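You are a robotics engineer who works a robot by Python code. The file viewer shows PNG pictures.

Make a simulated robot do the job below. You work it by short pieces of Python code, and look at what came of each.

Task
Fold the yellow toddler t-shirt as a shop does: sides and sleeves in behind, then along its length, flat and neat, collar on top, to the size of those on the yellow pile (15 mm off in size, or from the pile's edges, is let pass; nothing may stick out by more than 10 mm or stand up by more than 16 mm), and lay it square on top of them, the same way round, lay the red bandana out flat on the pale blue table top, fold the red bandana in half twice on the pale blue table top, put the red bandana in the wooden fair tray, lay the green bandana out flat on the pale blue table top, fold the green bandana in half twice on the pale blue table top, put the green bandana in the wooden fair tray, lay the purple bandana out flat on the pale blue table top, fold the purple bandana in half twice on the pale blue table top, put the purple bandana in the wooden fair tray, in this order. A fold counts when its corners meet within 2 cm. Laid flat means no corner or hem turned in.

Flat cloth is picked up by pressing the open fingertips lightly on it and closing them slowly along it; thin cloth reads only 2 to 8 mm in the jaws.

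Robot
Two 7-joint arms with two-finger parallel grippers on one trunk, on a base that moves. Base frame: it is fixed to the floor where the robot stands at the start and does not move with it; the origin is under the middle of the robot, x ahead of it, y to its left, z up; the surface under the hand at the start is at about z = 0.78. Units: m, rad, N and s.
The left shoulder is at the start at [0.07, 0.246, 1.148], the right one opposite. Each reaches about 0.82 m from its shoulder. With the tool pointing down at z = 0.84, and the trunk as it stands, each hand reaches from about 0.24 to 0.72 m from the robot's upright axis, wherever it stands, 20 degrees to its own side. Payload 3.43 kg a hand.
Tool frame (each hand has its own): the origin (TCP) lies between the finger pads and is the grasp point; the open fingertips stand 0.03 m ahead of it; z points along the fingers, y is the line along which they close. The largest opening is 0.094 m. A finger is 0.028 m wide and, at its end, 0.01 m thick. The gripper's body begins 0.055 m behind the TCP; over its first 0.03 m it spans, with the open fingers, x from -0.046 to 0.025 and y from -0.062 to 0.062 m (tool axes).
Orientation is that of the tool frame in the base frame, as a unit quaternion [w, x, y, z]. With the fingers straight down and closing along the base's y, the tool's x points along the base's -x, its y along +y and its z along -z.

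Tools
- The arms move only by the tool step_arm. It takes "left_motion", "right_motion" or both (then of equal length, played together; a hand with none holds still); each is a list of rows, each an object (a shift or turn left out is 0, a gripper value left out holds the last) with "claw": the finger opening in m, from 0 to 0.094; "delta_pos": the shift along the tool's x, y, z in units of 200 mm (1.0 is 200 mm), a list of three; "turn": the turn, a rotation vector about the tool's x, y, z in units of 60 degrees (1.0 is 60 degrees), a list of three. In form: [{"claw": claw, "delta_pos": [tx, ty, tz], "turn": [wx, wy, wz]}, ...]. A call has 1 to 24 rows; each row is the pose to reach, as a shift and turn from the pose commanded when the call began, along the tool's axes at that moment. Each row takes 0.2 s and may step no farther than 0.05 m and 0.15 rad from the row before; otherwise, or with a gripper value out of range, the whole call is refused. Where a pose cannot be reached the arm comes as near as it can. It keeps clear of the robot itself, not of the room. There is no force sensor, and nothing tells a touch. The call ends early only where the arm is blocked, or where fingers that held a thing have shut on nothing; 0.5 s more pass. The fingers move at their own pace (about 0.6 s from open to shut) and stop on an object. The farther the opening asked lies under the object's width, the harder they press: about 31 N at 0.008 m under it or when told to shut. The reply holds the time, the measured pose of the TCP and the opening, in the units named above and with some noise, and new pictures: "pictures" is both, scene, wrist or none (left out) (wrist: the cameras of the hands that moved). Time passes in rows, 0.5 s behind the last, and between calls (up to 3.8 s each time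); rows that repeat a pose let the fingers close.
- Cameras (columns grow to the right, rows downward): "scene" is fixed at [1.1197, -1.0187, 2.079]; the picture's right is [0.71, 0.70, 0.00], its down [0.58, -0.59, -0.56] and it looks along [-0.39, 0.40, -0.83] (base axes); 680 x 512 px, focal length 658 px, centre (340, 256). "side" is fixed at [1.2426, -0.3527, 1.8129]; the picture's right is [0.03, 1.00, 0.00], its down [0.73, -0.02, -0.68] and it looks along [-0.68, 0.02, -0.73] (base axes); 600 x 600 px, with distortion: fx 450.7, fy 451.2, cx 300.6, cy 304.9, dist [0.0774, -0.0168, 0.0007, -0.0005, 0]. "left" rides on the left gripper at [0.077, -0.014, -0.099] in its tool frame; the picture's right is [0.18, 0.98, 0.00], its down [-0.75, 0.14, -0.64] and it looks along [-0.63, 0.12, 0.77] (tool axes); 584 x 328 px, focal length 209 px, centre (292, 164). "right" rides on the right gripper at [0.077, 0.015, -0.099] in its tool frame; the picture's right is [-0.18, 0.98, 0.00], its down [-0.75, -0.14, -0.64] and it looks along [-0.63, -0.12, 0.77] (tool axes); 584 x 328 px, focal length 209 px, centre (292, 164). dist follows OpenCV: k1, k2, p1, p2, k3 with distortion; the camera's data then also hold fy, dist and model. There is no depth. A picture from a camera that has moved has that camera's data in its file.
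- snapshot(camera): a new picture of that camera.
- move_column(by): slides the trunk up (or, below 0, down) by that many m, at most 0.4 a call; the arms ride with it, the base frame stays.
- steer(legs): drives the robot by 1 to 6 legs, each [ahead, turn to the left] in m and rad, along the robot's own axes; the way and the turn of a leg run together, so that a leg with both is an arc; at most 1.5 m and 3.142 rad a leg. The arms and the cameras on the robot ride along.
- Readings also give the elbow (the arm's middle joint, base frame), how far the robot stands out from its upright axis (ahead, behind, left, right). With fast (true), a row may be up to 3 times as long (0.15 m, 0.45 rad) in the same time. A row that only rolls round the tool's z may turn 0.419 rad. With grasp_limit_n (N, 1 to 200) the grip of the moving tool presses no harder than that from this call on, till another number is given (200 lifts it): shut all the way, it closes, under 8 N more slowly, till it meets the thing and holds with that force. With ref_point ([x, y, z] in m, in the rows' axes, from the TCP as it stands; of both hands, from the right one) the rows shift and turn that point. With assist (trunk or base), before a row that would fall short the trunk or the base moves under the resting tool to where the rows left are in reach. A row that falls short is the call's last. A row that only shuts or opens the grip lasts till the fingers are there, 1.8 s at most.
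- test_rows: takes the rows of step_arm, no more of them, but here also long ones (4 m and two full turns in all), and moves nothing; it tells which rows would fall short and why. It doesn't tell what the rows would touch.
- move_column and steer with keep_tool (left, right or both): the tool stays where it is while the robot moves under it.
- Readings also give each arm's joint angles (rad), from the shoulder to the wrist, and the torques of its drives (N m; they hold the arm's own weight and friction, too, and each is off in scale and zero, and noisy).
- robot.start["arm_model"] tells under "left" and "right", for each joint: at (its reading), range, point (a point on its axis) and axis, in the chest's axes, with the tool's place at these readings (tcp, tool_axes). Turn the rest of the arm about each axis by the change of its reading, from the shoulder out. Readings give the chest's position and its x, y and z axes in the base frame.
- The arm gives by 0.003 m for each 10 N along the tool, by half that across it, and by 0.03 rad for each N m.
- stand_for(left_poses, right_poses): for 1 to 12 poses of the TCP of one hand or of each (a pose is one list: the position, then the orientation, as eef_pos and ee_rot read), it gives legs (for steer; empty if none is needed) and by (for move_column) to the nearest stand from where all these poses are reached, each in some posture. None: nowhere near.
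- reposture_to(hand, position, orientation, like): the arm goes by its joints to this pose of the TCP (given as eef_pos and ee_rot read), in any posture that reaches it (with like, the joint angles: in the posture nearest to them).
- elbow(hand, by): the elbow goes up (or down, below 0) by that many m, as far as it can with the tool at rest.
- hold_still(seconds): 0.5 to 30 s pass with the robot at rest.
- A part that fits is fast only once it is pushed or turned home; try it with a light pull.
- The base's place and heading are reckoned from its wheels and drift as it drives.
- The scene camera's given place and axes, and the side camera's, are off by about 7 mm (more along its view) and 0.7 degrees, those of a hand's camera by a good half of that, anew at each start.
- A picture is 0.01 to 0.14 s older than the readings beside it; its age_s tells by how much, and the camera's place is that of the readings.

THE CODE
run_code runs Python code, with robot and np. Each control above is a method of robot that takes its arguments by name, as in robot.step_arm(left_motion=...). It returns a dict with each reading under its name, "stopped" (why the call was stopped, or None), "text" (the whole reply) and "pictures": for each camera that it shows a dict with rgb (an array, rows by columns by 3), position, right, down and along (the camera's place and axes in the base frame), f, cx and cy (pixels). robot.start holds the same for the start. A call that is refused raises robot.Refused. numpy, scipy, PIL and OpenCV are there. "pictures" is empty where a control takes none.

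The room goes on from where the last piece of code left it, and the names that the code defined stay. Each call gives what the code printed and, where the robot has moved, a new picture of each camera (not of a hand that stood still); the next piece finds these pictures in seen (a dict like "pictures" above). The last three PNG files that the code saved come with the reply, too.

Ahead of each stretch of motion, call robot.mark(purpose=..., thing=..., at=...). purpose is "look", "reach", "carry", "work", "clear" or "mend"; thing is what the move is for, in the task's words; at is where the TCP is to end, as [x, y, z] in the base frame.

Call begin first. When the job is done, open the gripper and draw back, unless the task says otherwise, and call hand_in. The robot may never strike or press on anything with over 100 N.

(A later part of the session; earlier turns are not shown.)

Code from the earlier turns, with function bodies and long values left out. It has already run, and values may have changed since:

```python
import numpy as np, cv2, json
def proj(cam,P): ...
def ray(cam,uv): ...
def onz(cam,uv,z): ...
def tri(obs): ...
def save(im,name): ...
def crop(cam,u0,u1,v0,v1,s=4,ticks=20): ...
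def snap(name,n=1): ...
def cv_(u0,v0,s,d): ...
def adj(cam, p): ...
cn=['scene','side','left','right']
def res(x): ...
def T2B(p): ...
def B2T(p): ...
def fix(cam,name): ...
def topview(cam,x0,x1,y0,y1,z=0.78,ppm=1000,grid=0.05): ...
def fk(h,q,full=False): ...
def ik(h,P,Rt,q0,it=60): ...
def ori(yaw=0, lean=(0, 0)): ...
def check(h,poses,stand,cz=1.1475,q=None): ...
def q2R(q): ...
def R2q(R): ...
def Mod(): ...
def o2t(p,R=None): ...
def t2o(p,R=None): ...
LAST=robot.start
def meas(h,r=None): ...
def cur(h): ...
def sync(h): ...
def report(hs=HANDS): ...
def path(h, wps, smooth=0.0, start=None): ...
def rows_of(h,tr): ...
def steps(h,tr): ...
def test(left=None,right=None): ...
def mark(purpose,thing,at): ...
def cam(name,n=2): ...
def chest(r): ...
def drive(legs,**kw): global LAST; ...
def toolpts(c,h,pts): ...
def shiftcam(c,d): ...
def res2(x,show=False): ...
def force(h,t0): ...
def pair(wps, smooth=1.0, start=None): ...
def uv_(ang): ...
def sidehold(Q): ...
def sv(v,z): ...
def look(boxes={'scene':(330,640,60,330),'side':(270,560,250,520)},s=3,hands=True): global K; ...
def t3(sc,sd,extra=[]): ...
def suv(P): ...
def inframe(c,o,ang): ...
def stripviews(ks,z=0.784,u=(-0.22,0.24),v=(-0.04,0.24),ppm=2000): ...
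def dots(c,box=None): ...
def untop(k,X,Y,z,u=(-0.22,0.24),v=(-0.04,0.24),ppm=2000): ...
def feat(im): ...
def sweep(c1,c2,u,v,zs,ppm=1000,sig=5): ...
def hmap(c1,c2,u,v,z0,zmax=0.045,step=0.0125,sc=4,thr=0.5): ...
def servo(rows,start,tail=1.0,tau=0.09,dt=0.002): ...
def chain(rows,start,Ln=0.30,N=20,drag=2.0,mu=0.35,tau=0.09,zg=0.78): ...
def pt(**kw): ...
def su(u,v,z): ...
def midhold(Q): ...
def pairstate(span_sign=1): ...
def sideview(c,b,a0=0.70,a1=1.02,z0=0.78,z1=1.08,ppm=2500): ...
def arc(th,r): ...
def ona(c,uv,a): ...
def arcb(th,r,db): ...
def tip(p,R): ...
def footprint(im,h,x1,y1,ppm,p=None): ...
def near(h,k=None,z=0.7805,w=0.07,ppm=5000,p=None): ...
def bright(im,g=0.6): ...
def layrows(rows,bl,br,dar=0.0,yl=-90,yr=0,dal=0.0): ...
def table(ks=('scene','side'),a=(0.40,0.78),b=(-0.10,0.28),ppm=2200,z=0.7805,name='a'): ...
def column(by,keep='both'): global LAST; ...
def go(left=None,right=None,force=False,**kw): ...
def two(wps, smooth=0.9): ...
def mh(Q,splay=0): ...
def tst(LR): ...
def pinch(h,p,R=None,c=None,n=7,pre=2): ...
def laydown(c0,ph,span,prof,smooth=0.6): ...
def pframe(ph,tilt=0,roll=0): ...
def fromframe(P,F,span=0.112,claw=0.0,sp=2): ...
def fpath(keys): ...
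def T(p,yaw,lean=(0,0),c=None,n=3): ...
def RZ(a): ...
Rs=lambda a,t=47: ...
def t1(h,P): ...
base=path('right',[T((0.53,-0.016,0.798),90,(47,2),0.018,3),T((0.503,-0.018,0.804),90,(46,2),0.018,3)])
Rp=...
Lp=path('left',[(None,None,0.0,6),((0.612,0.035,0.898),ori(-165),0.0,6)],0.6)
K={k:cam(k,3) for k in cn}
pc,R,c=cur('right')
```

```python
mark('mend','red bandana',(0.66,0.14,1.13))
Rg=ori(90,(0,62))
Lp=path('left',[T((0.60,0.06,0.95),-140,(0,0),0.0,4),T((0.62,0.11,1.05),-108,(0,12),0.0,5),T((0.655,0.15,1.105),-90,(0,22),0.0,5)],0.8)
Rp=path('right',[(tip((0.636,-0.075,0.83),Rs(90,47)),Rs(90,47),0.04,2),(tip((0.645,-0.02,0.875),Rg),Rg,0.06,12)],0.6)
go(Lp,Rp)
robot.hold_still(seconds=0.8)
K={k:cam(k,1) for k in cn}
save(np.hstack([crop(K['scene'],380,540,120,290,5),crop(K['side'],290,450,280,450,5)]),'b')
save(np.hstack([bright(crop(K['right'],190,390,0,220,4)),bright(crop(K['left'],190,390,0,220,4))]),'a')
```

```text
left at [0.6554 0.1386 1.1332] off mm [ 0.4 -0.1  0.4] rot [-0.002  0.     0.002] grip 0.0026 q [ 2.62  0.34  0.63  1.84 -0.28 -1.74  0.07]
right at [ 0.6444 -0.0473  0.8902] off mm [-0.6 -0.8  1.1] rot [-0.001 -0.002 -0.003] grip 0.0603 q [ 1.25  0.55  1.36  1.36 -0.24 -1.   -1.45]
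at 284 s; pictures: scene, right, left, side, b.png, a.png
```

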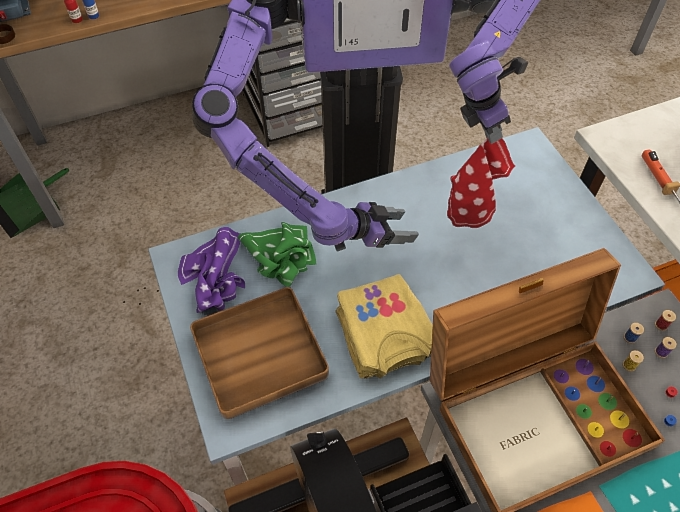

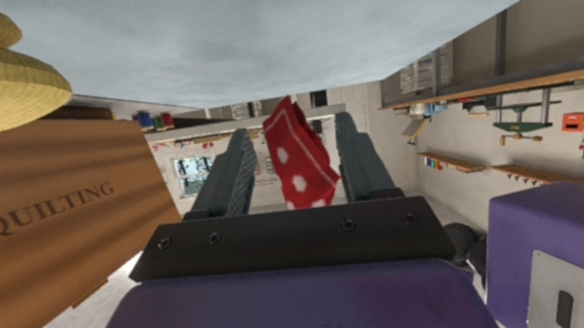

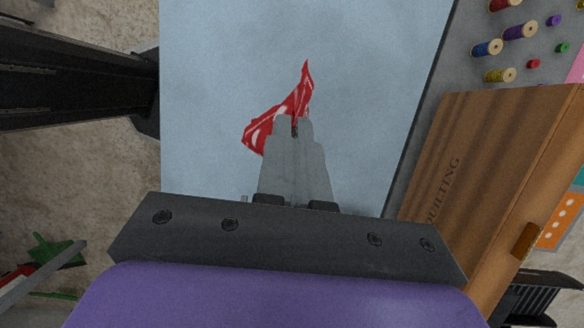

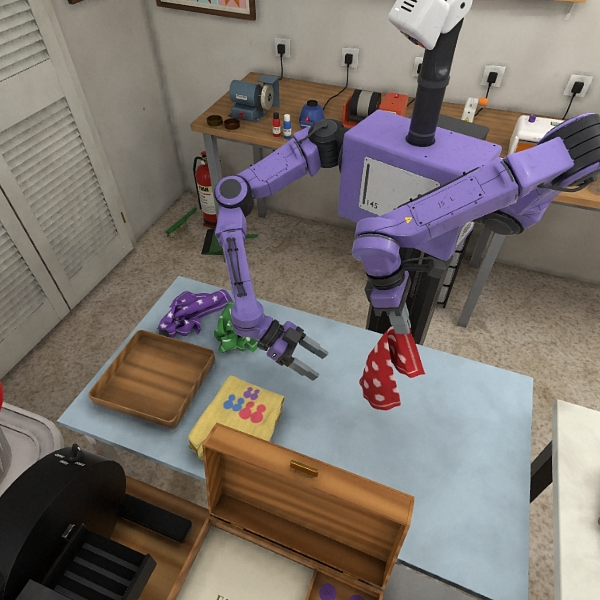

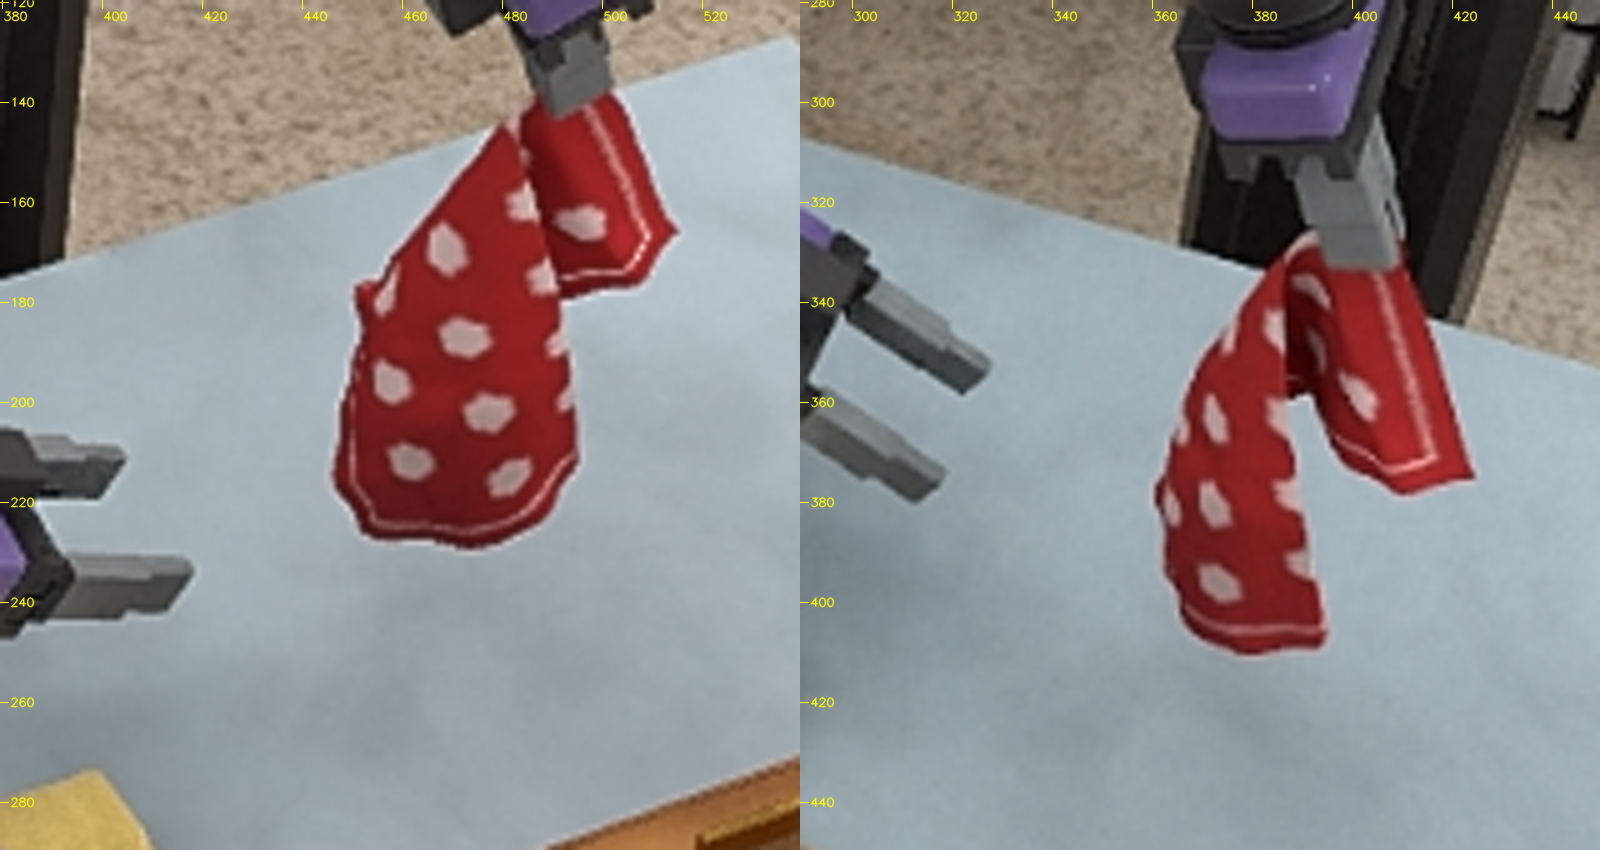

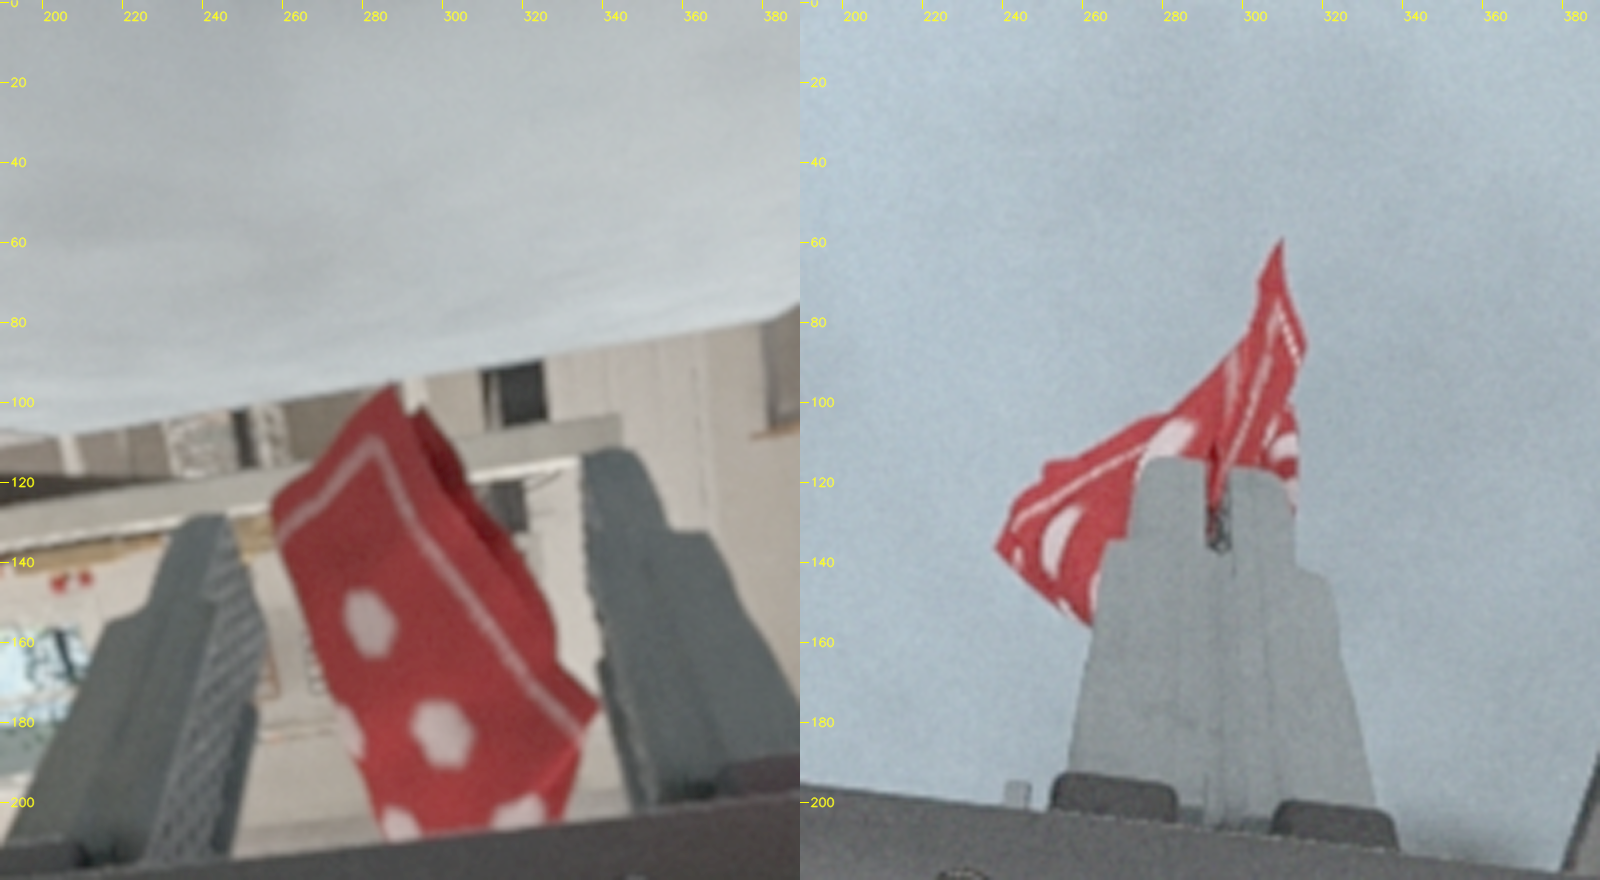

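```python
def ep(k1,p1,k2,zs):
    return [(z,np.round(onz(K[k1],p1,z)[:2],3),np.round(proj(K[k2],onz(K[k1],p1,z)),1)) for z in zs]
print('spine end',tri([(K['scene'],(495,212)),(K['side'],(394.5,407.5))]))
print('dot spine 1',tri([(K['scene'],(493,199)),(K['side'],(390,392))]))
print('dot spine 2',tri([(K['scene'],(491.5,188)),(K['side'],(387,378.5))]))
print('corner',tri([(K['scene'],(452,226)),(K['right'],(287.5,95.5))]),tri([(K['side'],(366,402)),(K['right'],(287.5,95.5))]))
print('dot',tri([(K['scene'],(481.5,215)),(K['side'],(373.5,396))]),tri([(K['scene'],(461.5,212)),(K['right'],(282,155.5))]),tri([(K['scene'],(481.5,215)),(K['right'],(282,155.5))]))
```

```text
spine end (array([0.69393632, 0.17694926, 0.88710509]), [array([0.4, 1.1]), array([ 0.3, -1.2])])
dot spine 1 (array([0.69555477, 0.15844021, 0.94435162]), [array([0.4, 1.2]), array([ 0.4, -1.2])])
dot spine 2 (array([0.69531444, 0.14509718, 0.98858785]), [array([0.3, 0.9]), array([ 0.3, -0.9])])
corner (array([0.65468371, 0.09323027, 0.83351997]), [array([-0.1, -0.6]), array([-1.1, -0.6])]) (array([0.6619841 , 0.11010847, 0.82799064]), [array([ 1.4, -3. ]), array([-5.7, -2.5])])
dot (array([0.70793141, 0.12618776, 0.92147863]), [array([-0. , -0.1]), array([-0. ,  0.1])]) (array([0.67326139, 0.09650954, 0.90668078]), [array([-0.1, -0.4]), array([-0.7, -0.3])]) (array([0.68764583, 0.1371716 , 0.90763541]), [array([-1.2, -4.3]), array([-6.1, -2.8])])
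at 284 s; pictures: none, as the robot has not moved
```

```python
def Lh(dl,lean): return RZ(dl-90)@ori(-90,(0,lean))
Lp=path('left',[(tip((0.635,0.12,1.11),Lh(35,38)),Lh(35,38),0.0,7),(tip((0.61,0.08,1.115),Lh(-30,55)),Lh(-30,55),0.0,8)],0.8)
print(t1('left',Lp))
go(Lp)
robot.hold_still(seconds=1.0)
K={k:cam(k,1) for k in cn}
save(np.hstack([crop(K['scene'],350,510,110,280,5),crop(K['side'],270,430,260,430,5)]),'b')
save(np.hstack([bright(crop(K['right'],190,430,0,220,4)),bright(crop(K['left'],190,390,0,220,4))]),'a')
```

```text
left hand would fall short: row 12, 13, 14, 15 (row 12: joint 4 at its end (1 is at the shoulder); short by 0.004 m and 0.105 rad; the last pose is in reach with the trunk moved by -0.15 m; with assist the robot looks for a place from which the rows are in reach)
Traceback (most recent call last):
  File "code122", line 4, in <module>
    go(Lp)
    ~~^^^^
  File "code64", line 12, in go
    if 'every row is in reach' not in r['text']: raise RuntimeError(r['text'])
                                                 ^^^^^^^^^^^^^^^^^^^^^^^^^^^^^
RuntimeError: left hand would fall short: row 12, 13, 14, 15 (row 12: joint 4 at its end (1 is at the shoulder); short by 0.004 m and 0.105 rad; the last pose is in reach with the trunk moved by -0.15 m; with assist the robot looks for a place from which the rows are in reach)
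at 284 s; pictures: scene, side
```

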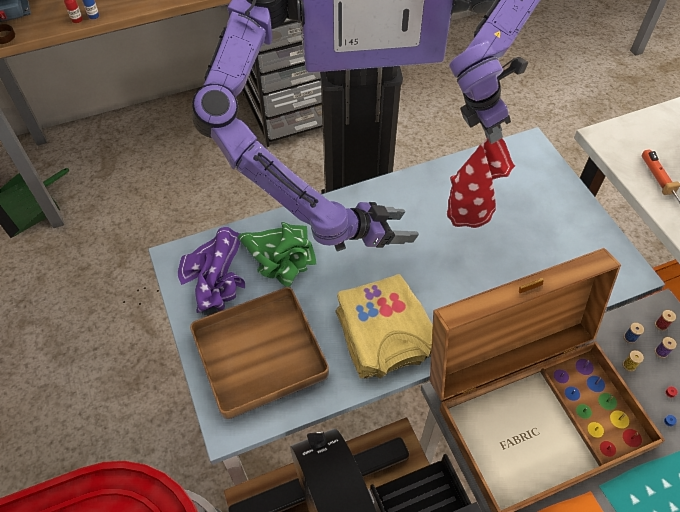

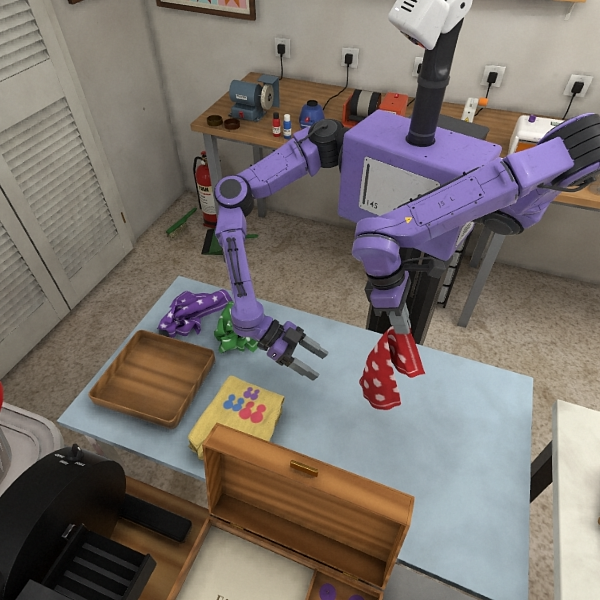

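```python
Lp=path('left',[(tip((0.685,0.13,1.11),Lh(35,38)),Lh(35,38),0.0,7),(tip((0.715,0.10,1.115),Lh(-28,55)),Lh(-28,55),0.0,8)],0.8)
print(t1('left',Lp))
go(Lp)
robot.hold_still(seconds=1.0)
K={k:cam(k,1) for k in cn}
save(np.hstack([crop(K['scene'],400,560,130,300,5),crop(K['side'],280,440,290,460,5)]),'b')
save(np.hstack([bright(crop(K['right'],130,370,0,220,4)),bright(crop(K['left'],190,390,0,220,4))]),'a')
```

```text
every row is in reach
left at [0.6933 0.1112 1.133 ] off mm [-0.  -0.3  0.8] rot [ 0.    -0.005  0.001] grip 0.0023 q [ 2.42  1.12  0.84  2.44 -1.97 -1.11 -1.46]
at 291 s; pictures: scene, left, side, b.png, a.png
```

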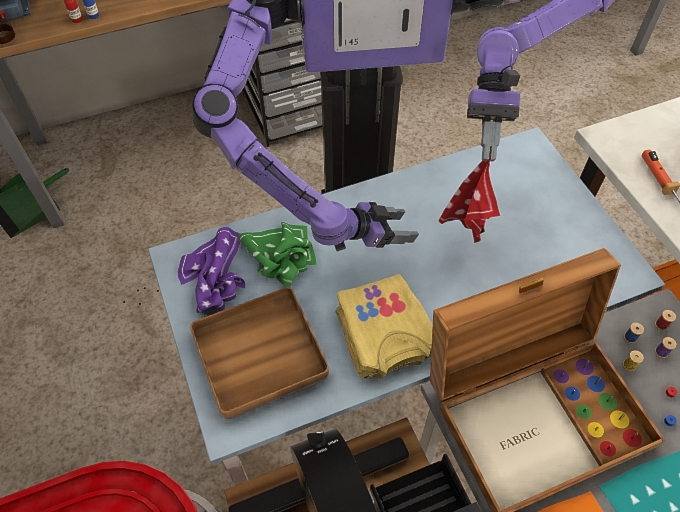

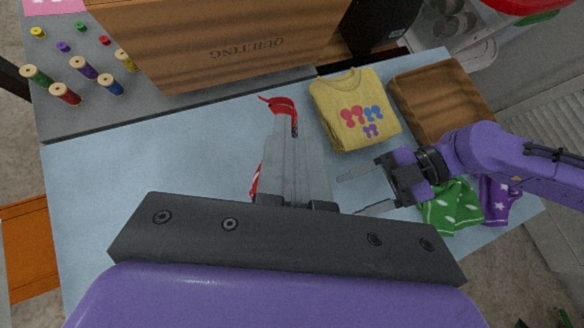

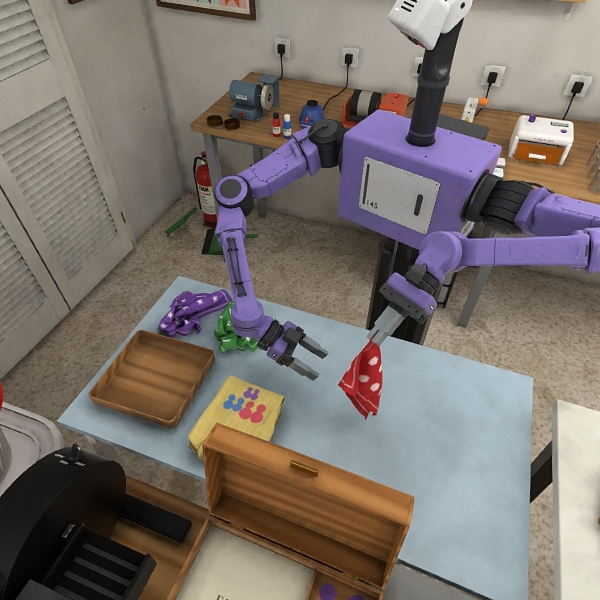

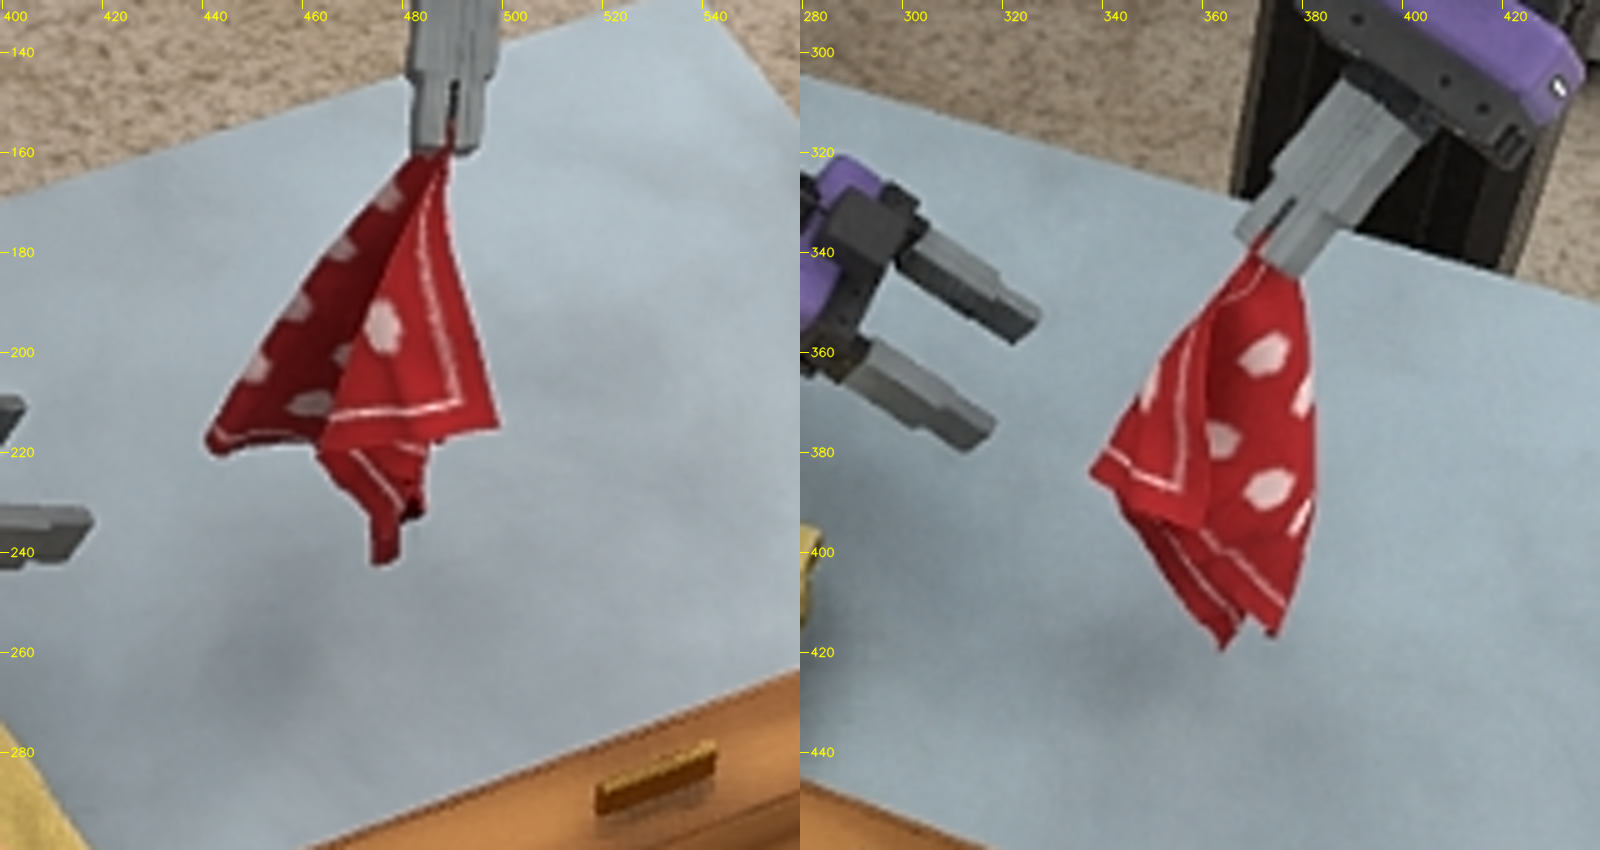

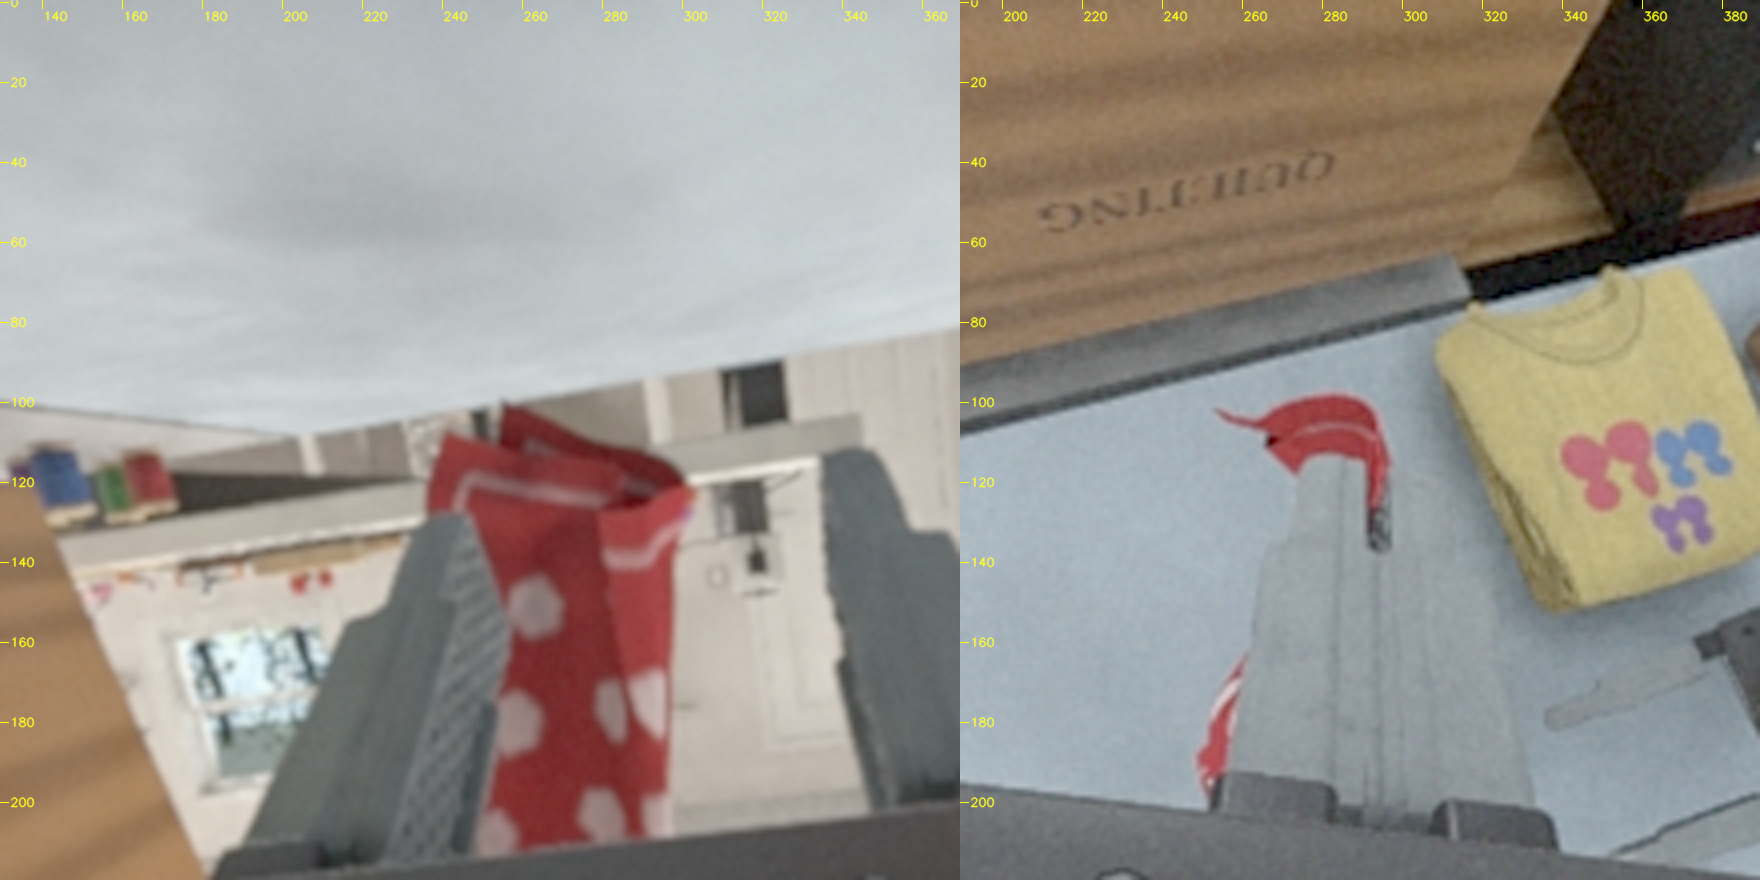

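```python
K={k:cam(k,2) for k in cn}
save(np.hstack([crop(K['scene'],430,490,170,230,14),bright(crop(K['right'],240,320,100,220,7))]),'a')
print(tri([(K['scene'],(440.5,217)),(K['right'],(302.5,121.5))]))
print(tri([(K['scene'],(449.5,203)),(K['right'],(294,175))]))
print(tri([(K['scene'],(443,220.5)),(K['right'],(280,127))]))
print(tri([(K['scene'],(475,242.5)),(K['right'],(241,108))]),tri([(K['scene'],(484,233)),(K['right'],(255.5,100))]))
```

```text
(array([0.64050216, 0.06485698, 0.86653279]), [array([-0.3, -1. ]), array([-2., -1.])])
(array([0.65702629, 0.07147482, 0.92943883]), [array([0.1, 0.3]), array([0.5, 0.3])])
(array([0.66149017, 0.06136742, 0.87175484]), [array([0.2, 1.2]), array([2.3, 1.1])])
(array([0.72183054, 0.11817118, 0.83736376]), [array([-0. ,  0.1]), array([0.1, 0.1])]) (array([0.70482943, 0.15327619, 0.82820089]), [array([0.1, 1.9]), array([2.7, 1.5])])
at 291 s; pictures: a.png
```

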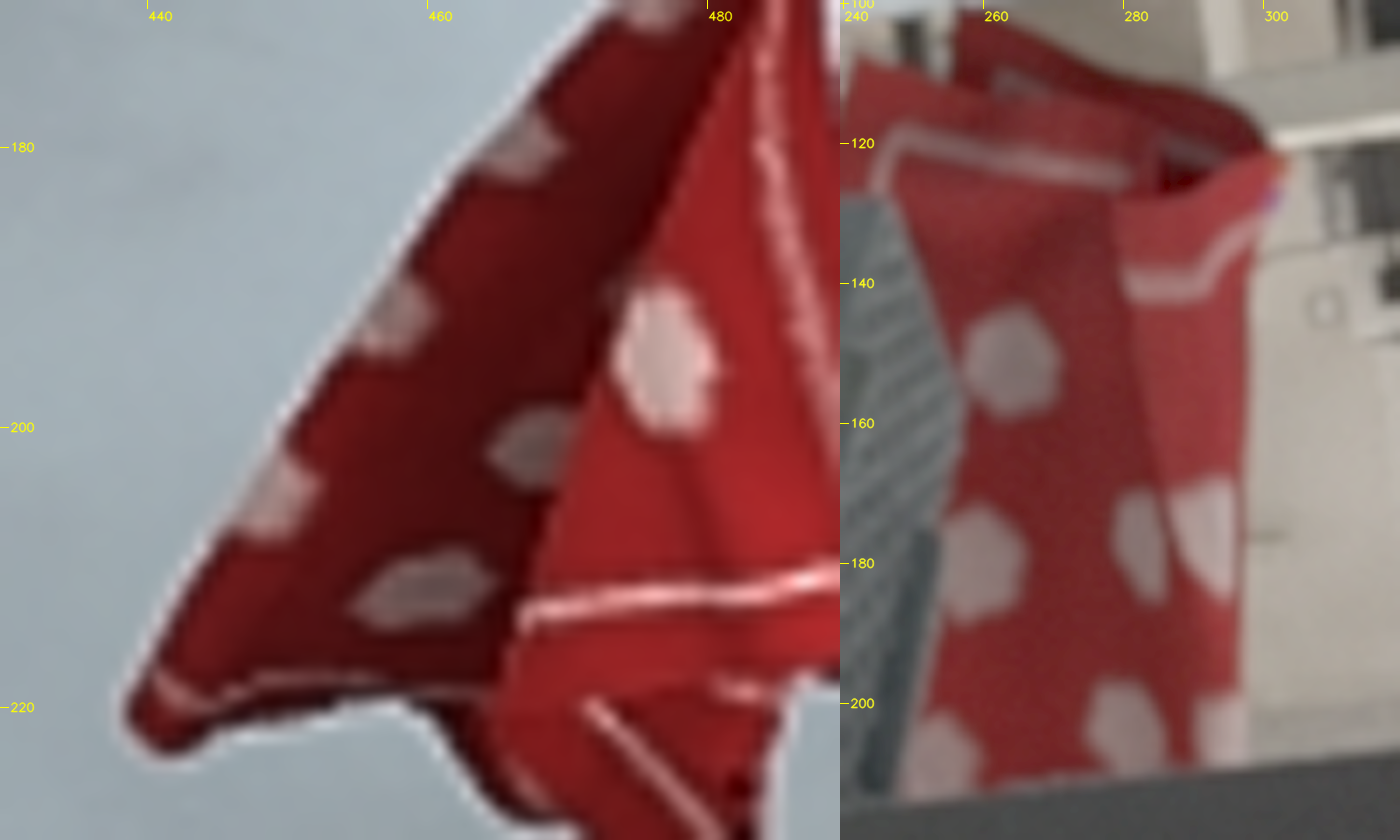

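```python
Rg=RZ(-50)@ori(90,(0,68));tg=np.array([0.658,0.0725,0.874])
mark('mend','red bandana',tip(tg,Rg))
Rp=path('right',[(tip(tg-0.05*Rg[:,2],Rg),Rg,0.06,7),(tip(tg,Rg),Rg,0.055,3)],0.6)
print(t1('right',Rp));go(right=Rp)
K={k:cam(k,2) for k in cn}
save(np.hstack([crop(K['scene'],410,510,160,260,8),bright(crop(K['right'],210,370,40,200,5))]),'a')
```

```text
every row is in reach
right at [0.636  0.0545 0.8859] off mm [-0.6 -0.1  0.7] rot [-0.002  0.    -0.009] grip 0.0545 q [ 1.23  0.43  1.17  1.84 -0.58  0.65 -1.57]
at 294 s; pictures: scene, right, side, a.png
```

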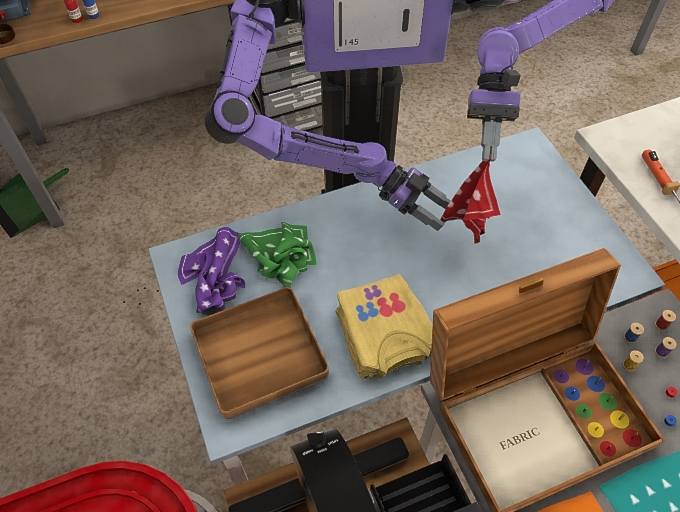

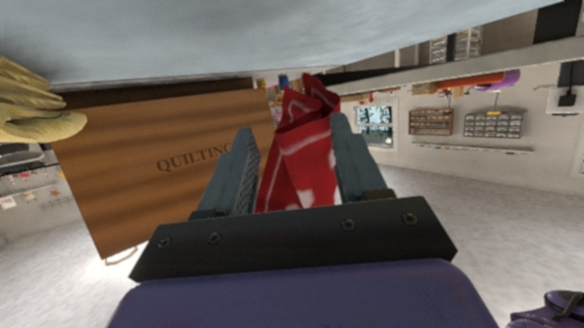

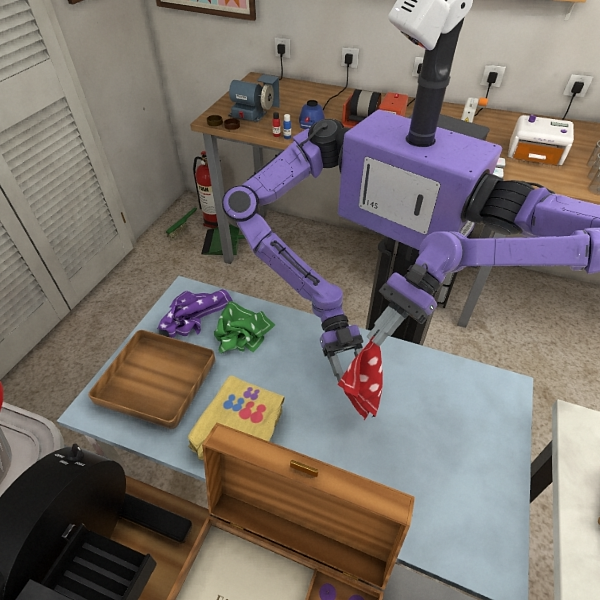

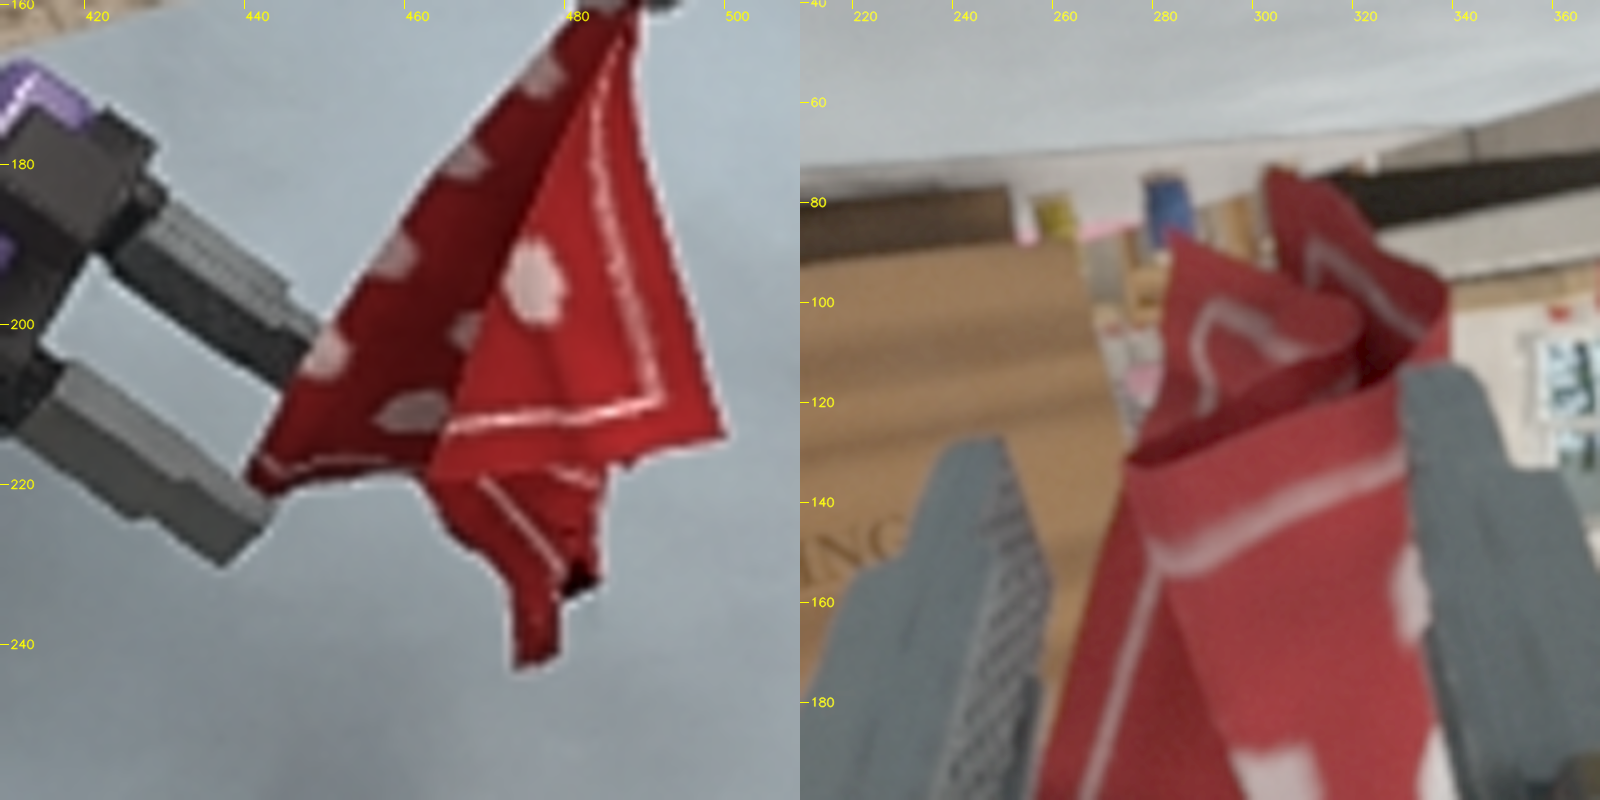

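```python
ap=tri([(K['scene'],(443,221.5)),(K['right'],(276,131.5))]);print(ap)
pc,R,c=cur('right');print('tool',R.T@(ap[0]-pc))
for nm,p in[('near layer',(329,116)),('far layer',(321,104)),('near2',(337,96))]:
    for z in(0.866,0.858,0.85):print(nm,z,onz(K['right'],p,z))
print(tri([(K['scene'],(450,203.5)),(K['right'],(297,196))]))
print(LAST['right_elbow'])
```

```text
(array([0.65949993, 0.0620899 , 0.86987432]), [array([ 0., -0.]), array([-0.1, -0.1])])
tool [ 0.00590151 -0.00893873  0.02640661]
near layer 0.866 [0.64298597 0.09804998 0.866     ]
near layer 0.858 [0.58278155 0.03891697 0.858     ]
near layer 0.85 [ 0.52257713 -0.02021605  0.85      ]
far layer 0.866 [0.8308441  0.26553462 0.866     ]
far layer 0.858 [0.66862675 0.11545213 0.858     ]
far layer 0.85 [ 0.50640941 -0.03463036  0.85      ]
near2 0.866 [1.30293575 0.81605704 0.866     ]
near2 0.858 [0.88435766 0.3670234  0.858     ]
near2 0.85 [ 0.46577957 -0.08201023  0.85      ]
(array([0.65815949, 0.07193303, 0.92535466]), [array([-0.2,  1.2]), array([2.9, 2.1])])
[0.228, -0.469, 1.105]
at 294 s; pictures: none, as the robot has not moved
```

```python
Rg=ori(90,(0,73));tg=np.array([0.657,0.0805,0.879])
Rp=path('right',[(tip(tg,Rg),Rg,0.05,7)])
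print(t1('right',Rp));go(right=Rp)
K={k:cam(k,2) for k in cn}
save(np.hstack([crop(K['scene'],410,510,160,260,8),bright(crop(K['right'],210,370,40,200,5))]),'a')
```

```text
every row is in reach
right at [0.6568 0.0514 0.8883] off mm [-0.2 -0.4  0.5] rot [-0.001  0.001 -0.003] grip 0.0513 q [ 0.98  0.31  1.66  1.18 -0.38 -1.03 -1.42]
at 296 s; pictures: scene, right, side, a.png
```

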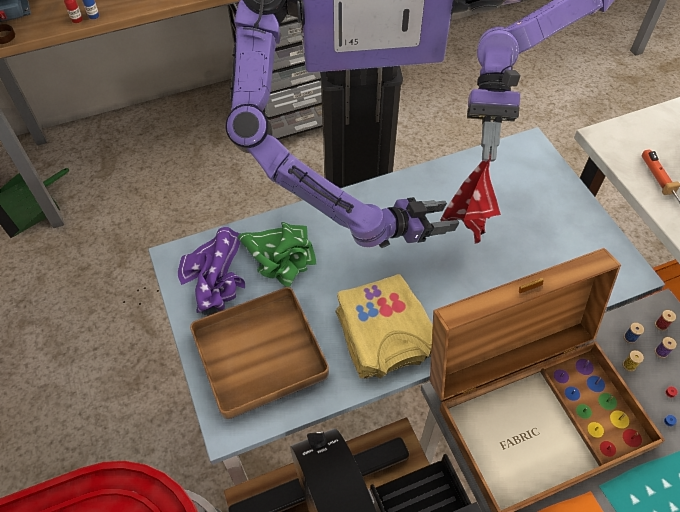

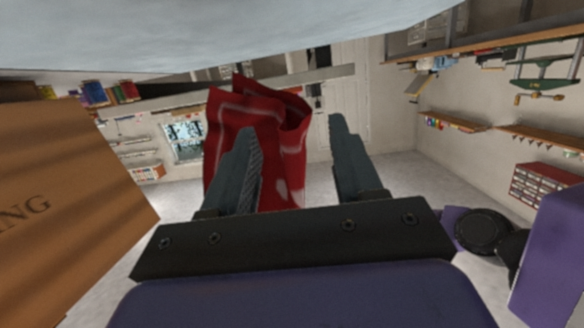

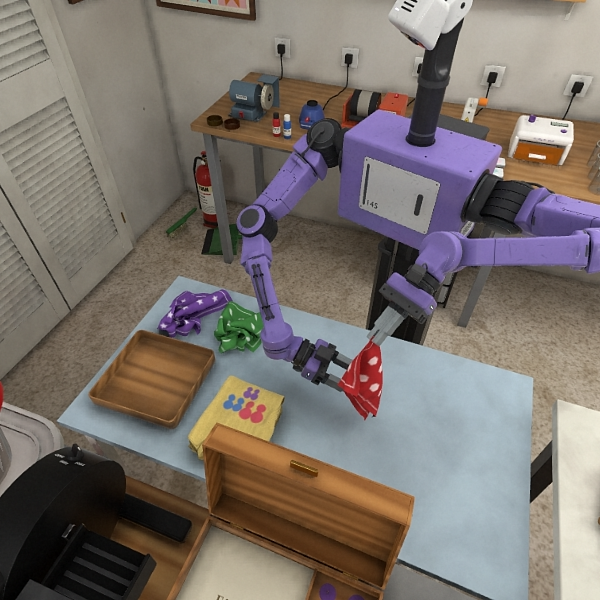

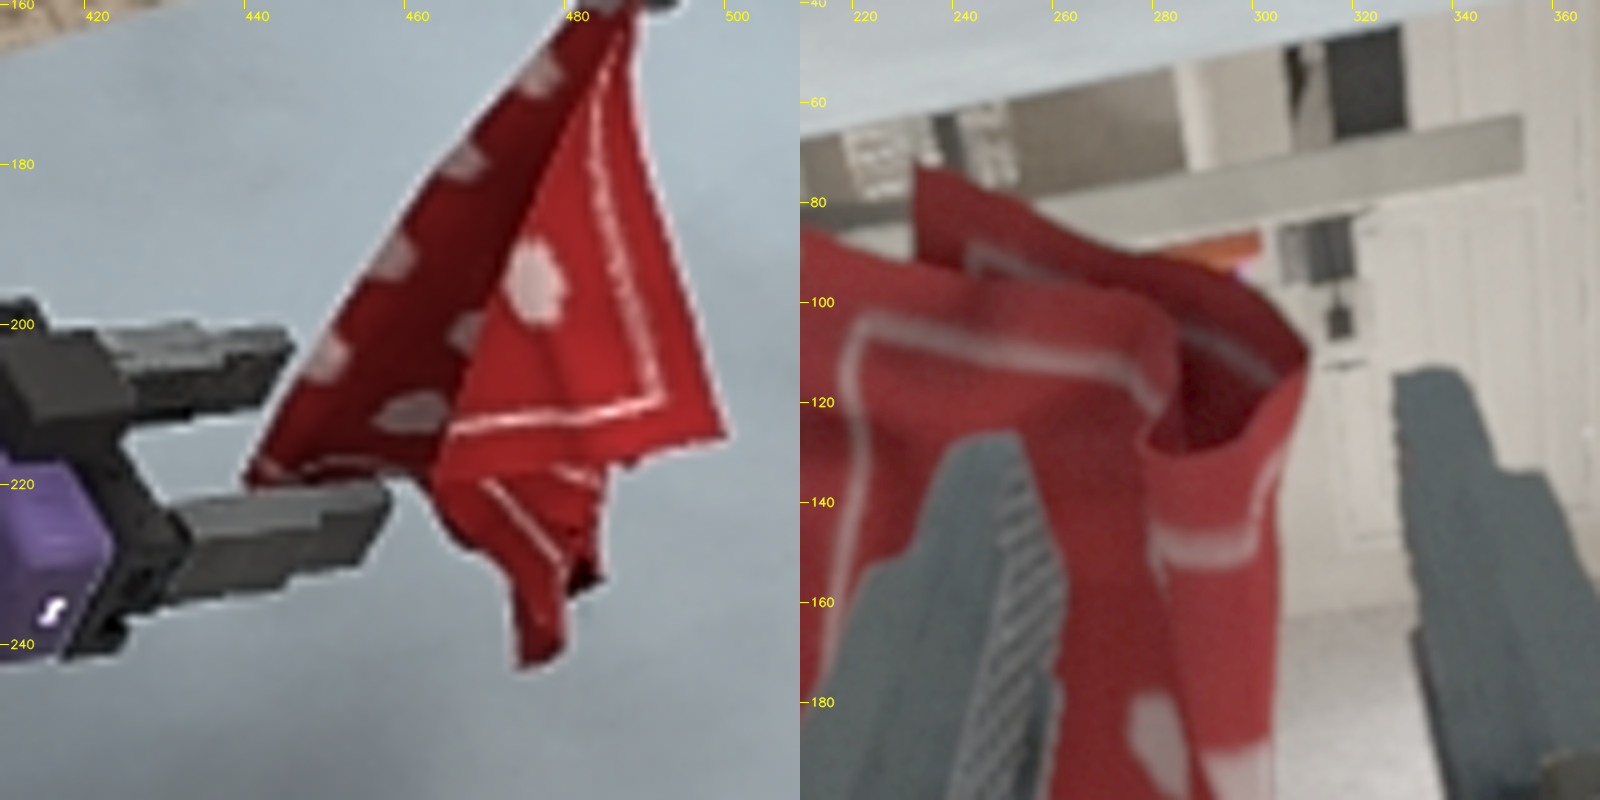

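```python
go(right=path('right',[(None,None,0.0,5)]))
PS=np.array([0.728,0.172,0.935,14,0.238,8,0.0]);(le,),(re,)=mh([PS])
Rm=ori(95,(3,40))
Lp=path('left',[(tip((0.70,0.17,1.09),Lh(35,38)),Lh(35,38),0.0,8),(le[0],le[1],0.0,10)],0.8)
Rp=path('right',[(tip((0.68,0.045,0.945),Rm),Rm,0.0,8),(re[0],re[1],0.0,10)],0.8)
print([round(float(np.linalg.norm((l[0]+0.03*l[1][:,2])-(r[0]+0.03*r[1][:,2]))),3) for l,r in zip(Lp,Rp)])
mark('mend','red bandana',(0.728,0.172,0.965))
go(Lp,Rp)
K={k:cam(k,1) for k in cn}
save(np.hstack([crop(K['scene'],400,600,120,300,4),crop(K['side'],300,500,310,490,4)]),'a')
save(np.hstack([bright(crop(K[k],210,370,30,190,5)) for k in ('left','right')]),'b')
```

```text
right at [0.6569 0.0509 0.8885] off mm [-0.1 -0.9  0.7] rot [-0.001  0.001 -0.003] grip 0.0075 q [ 0.98  0.31  1.66  1.18 -0.37 -1.03 -1.42]
[0.234, 0.224, 0.216, 0.209, 0.202, 0.198, 0.194, 0.192, 0.189, 0.188, 0.188, 0.191, 0.195, 0.201, 0.208, 0.217, 0.227, 0.238]
left at [0.695  0.2872 0.9653] off mm [-0.2  0.7  0.6] rot [ 0.     0.002 -0.001] grip 0.0026 q [ 2.45  1.18  0.41  2.1  -1.23 -1.31  0.09]
right at [0.7529 0.0549 0.9652] off mm [ 0.2 -0.6  0.5] rot [-0.005  0.    -0.003] grip 0.0075 q [ 1.7  -0.3   1.08  0.78 -0.77 -1.4  -0.68]
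at 302 s; pictures: scene, right, left, side, a.png, b.png
```

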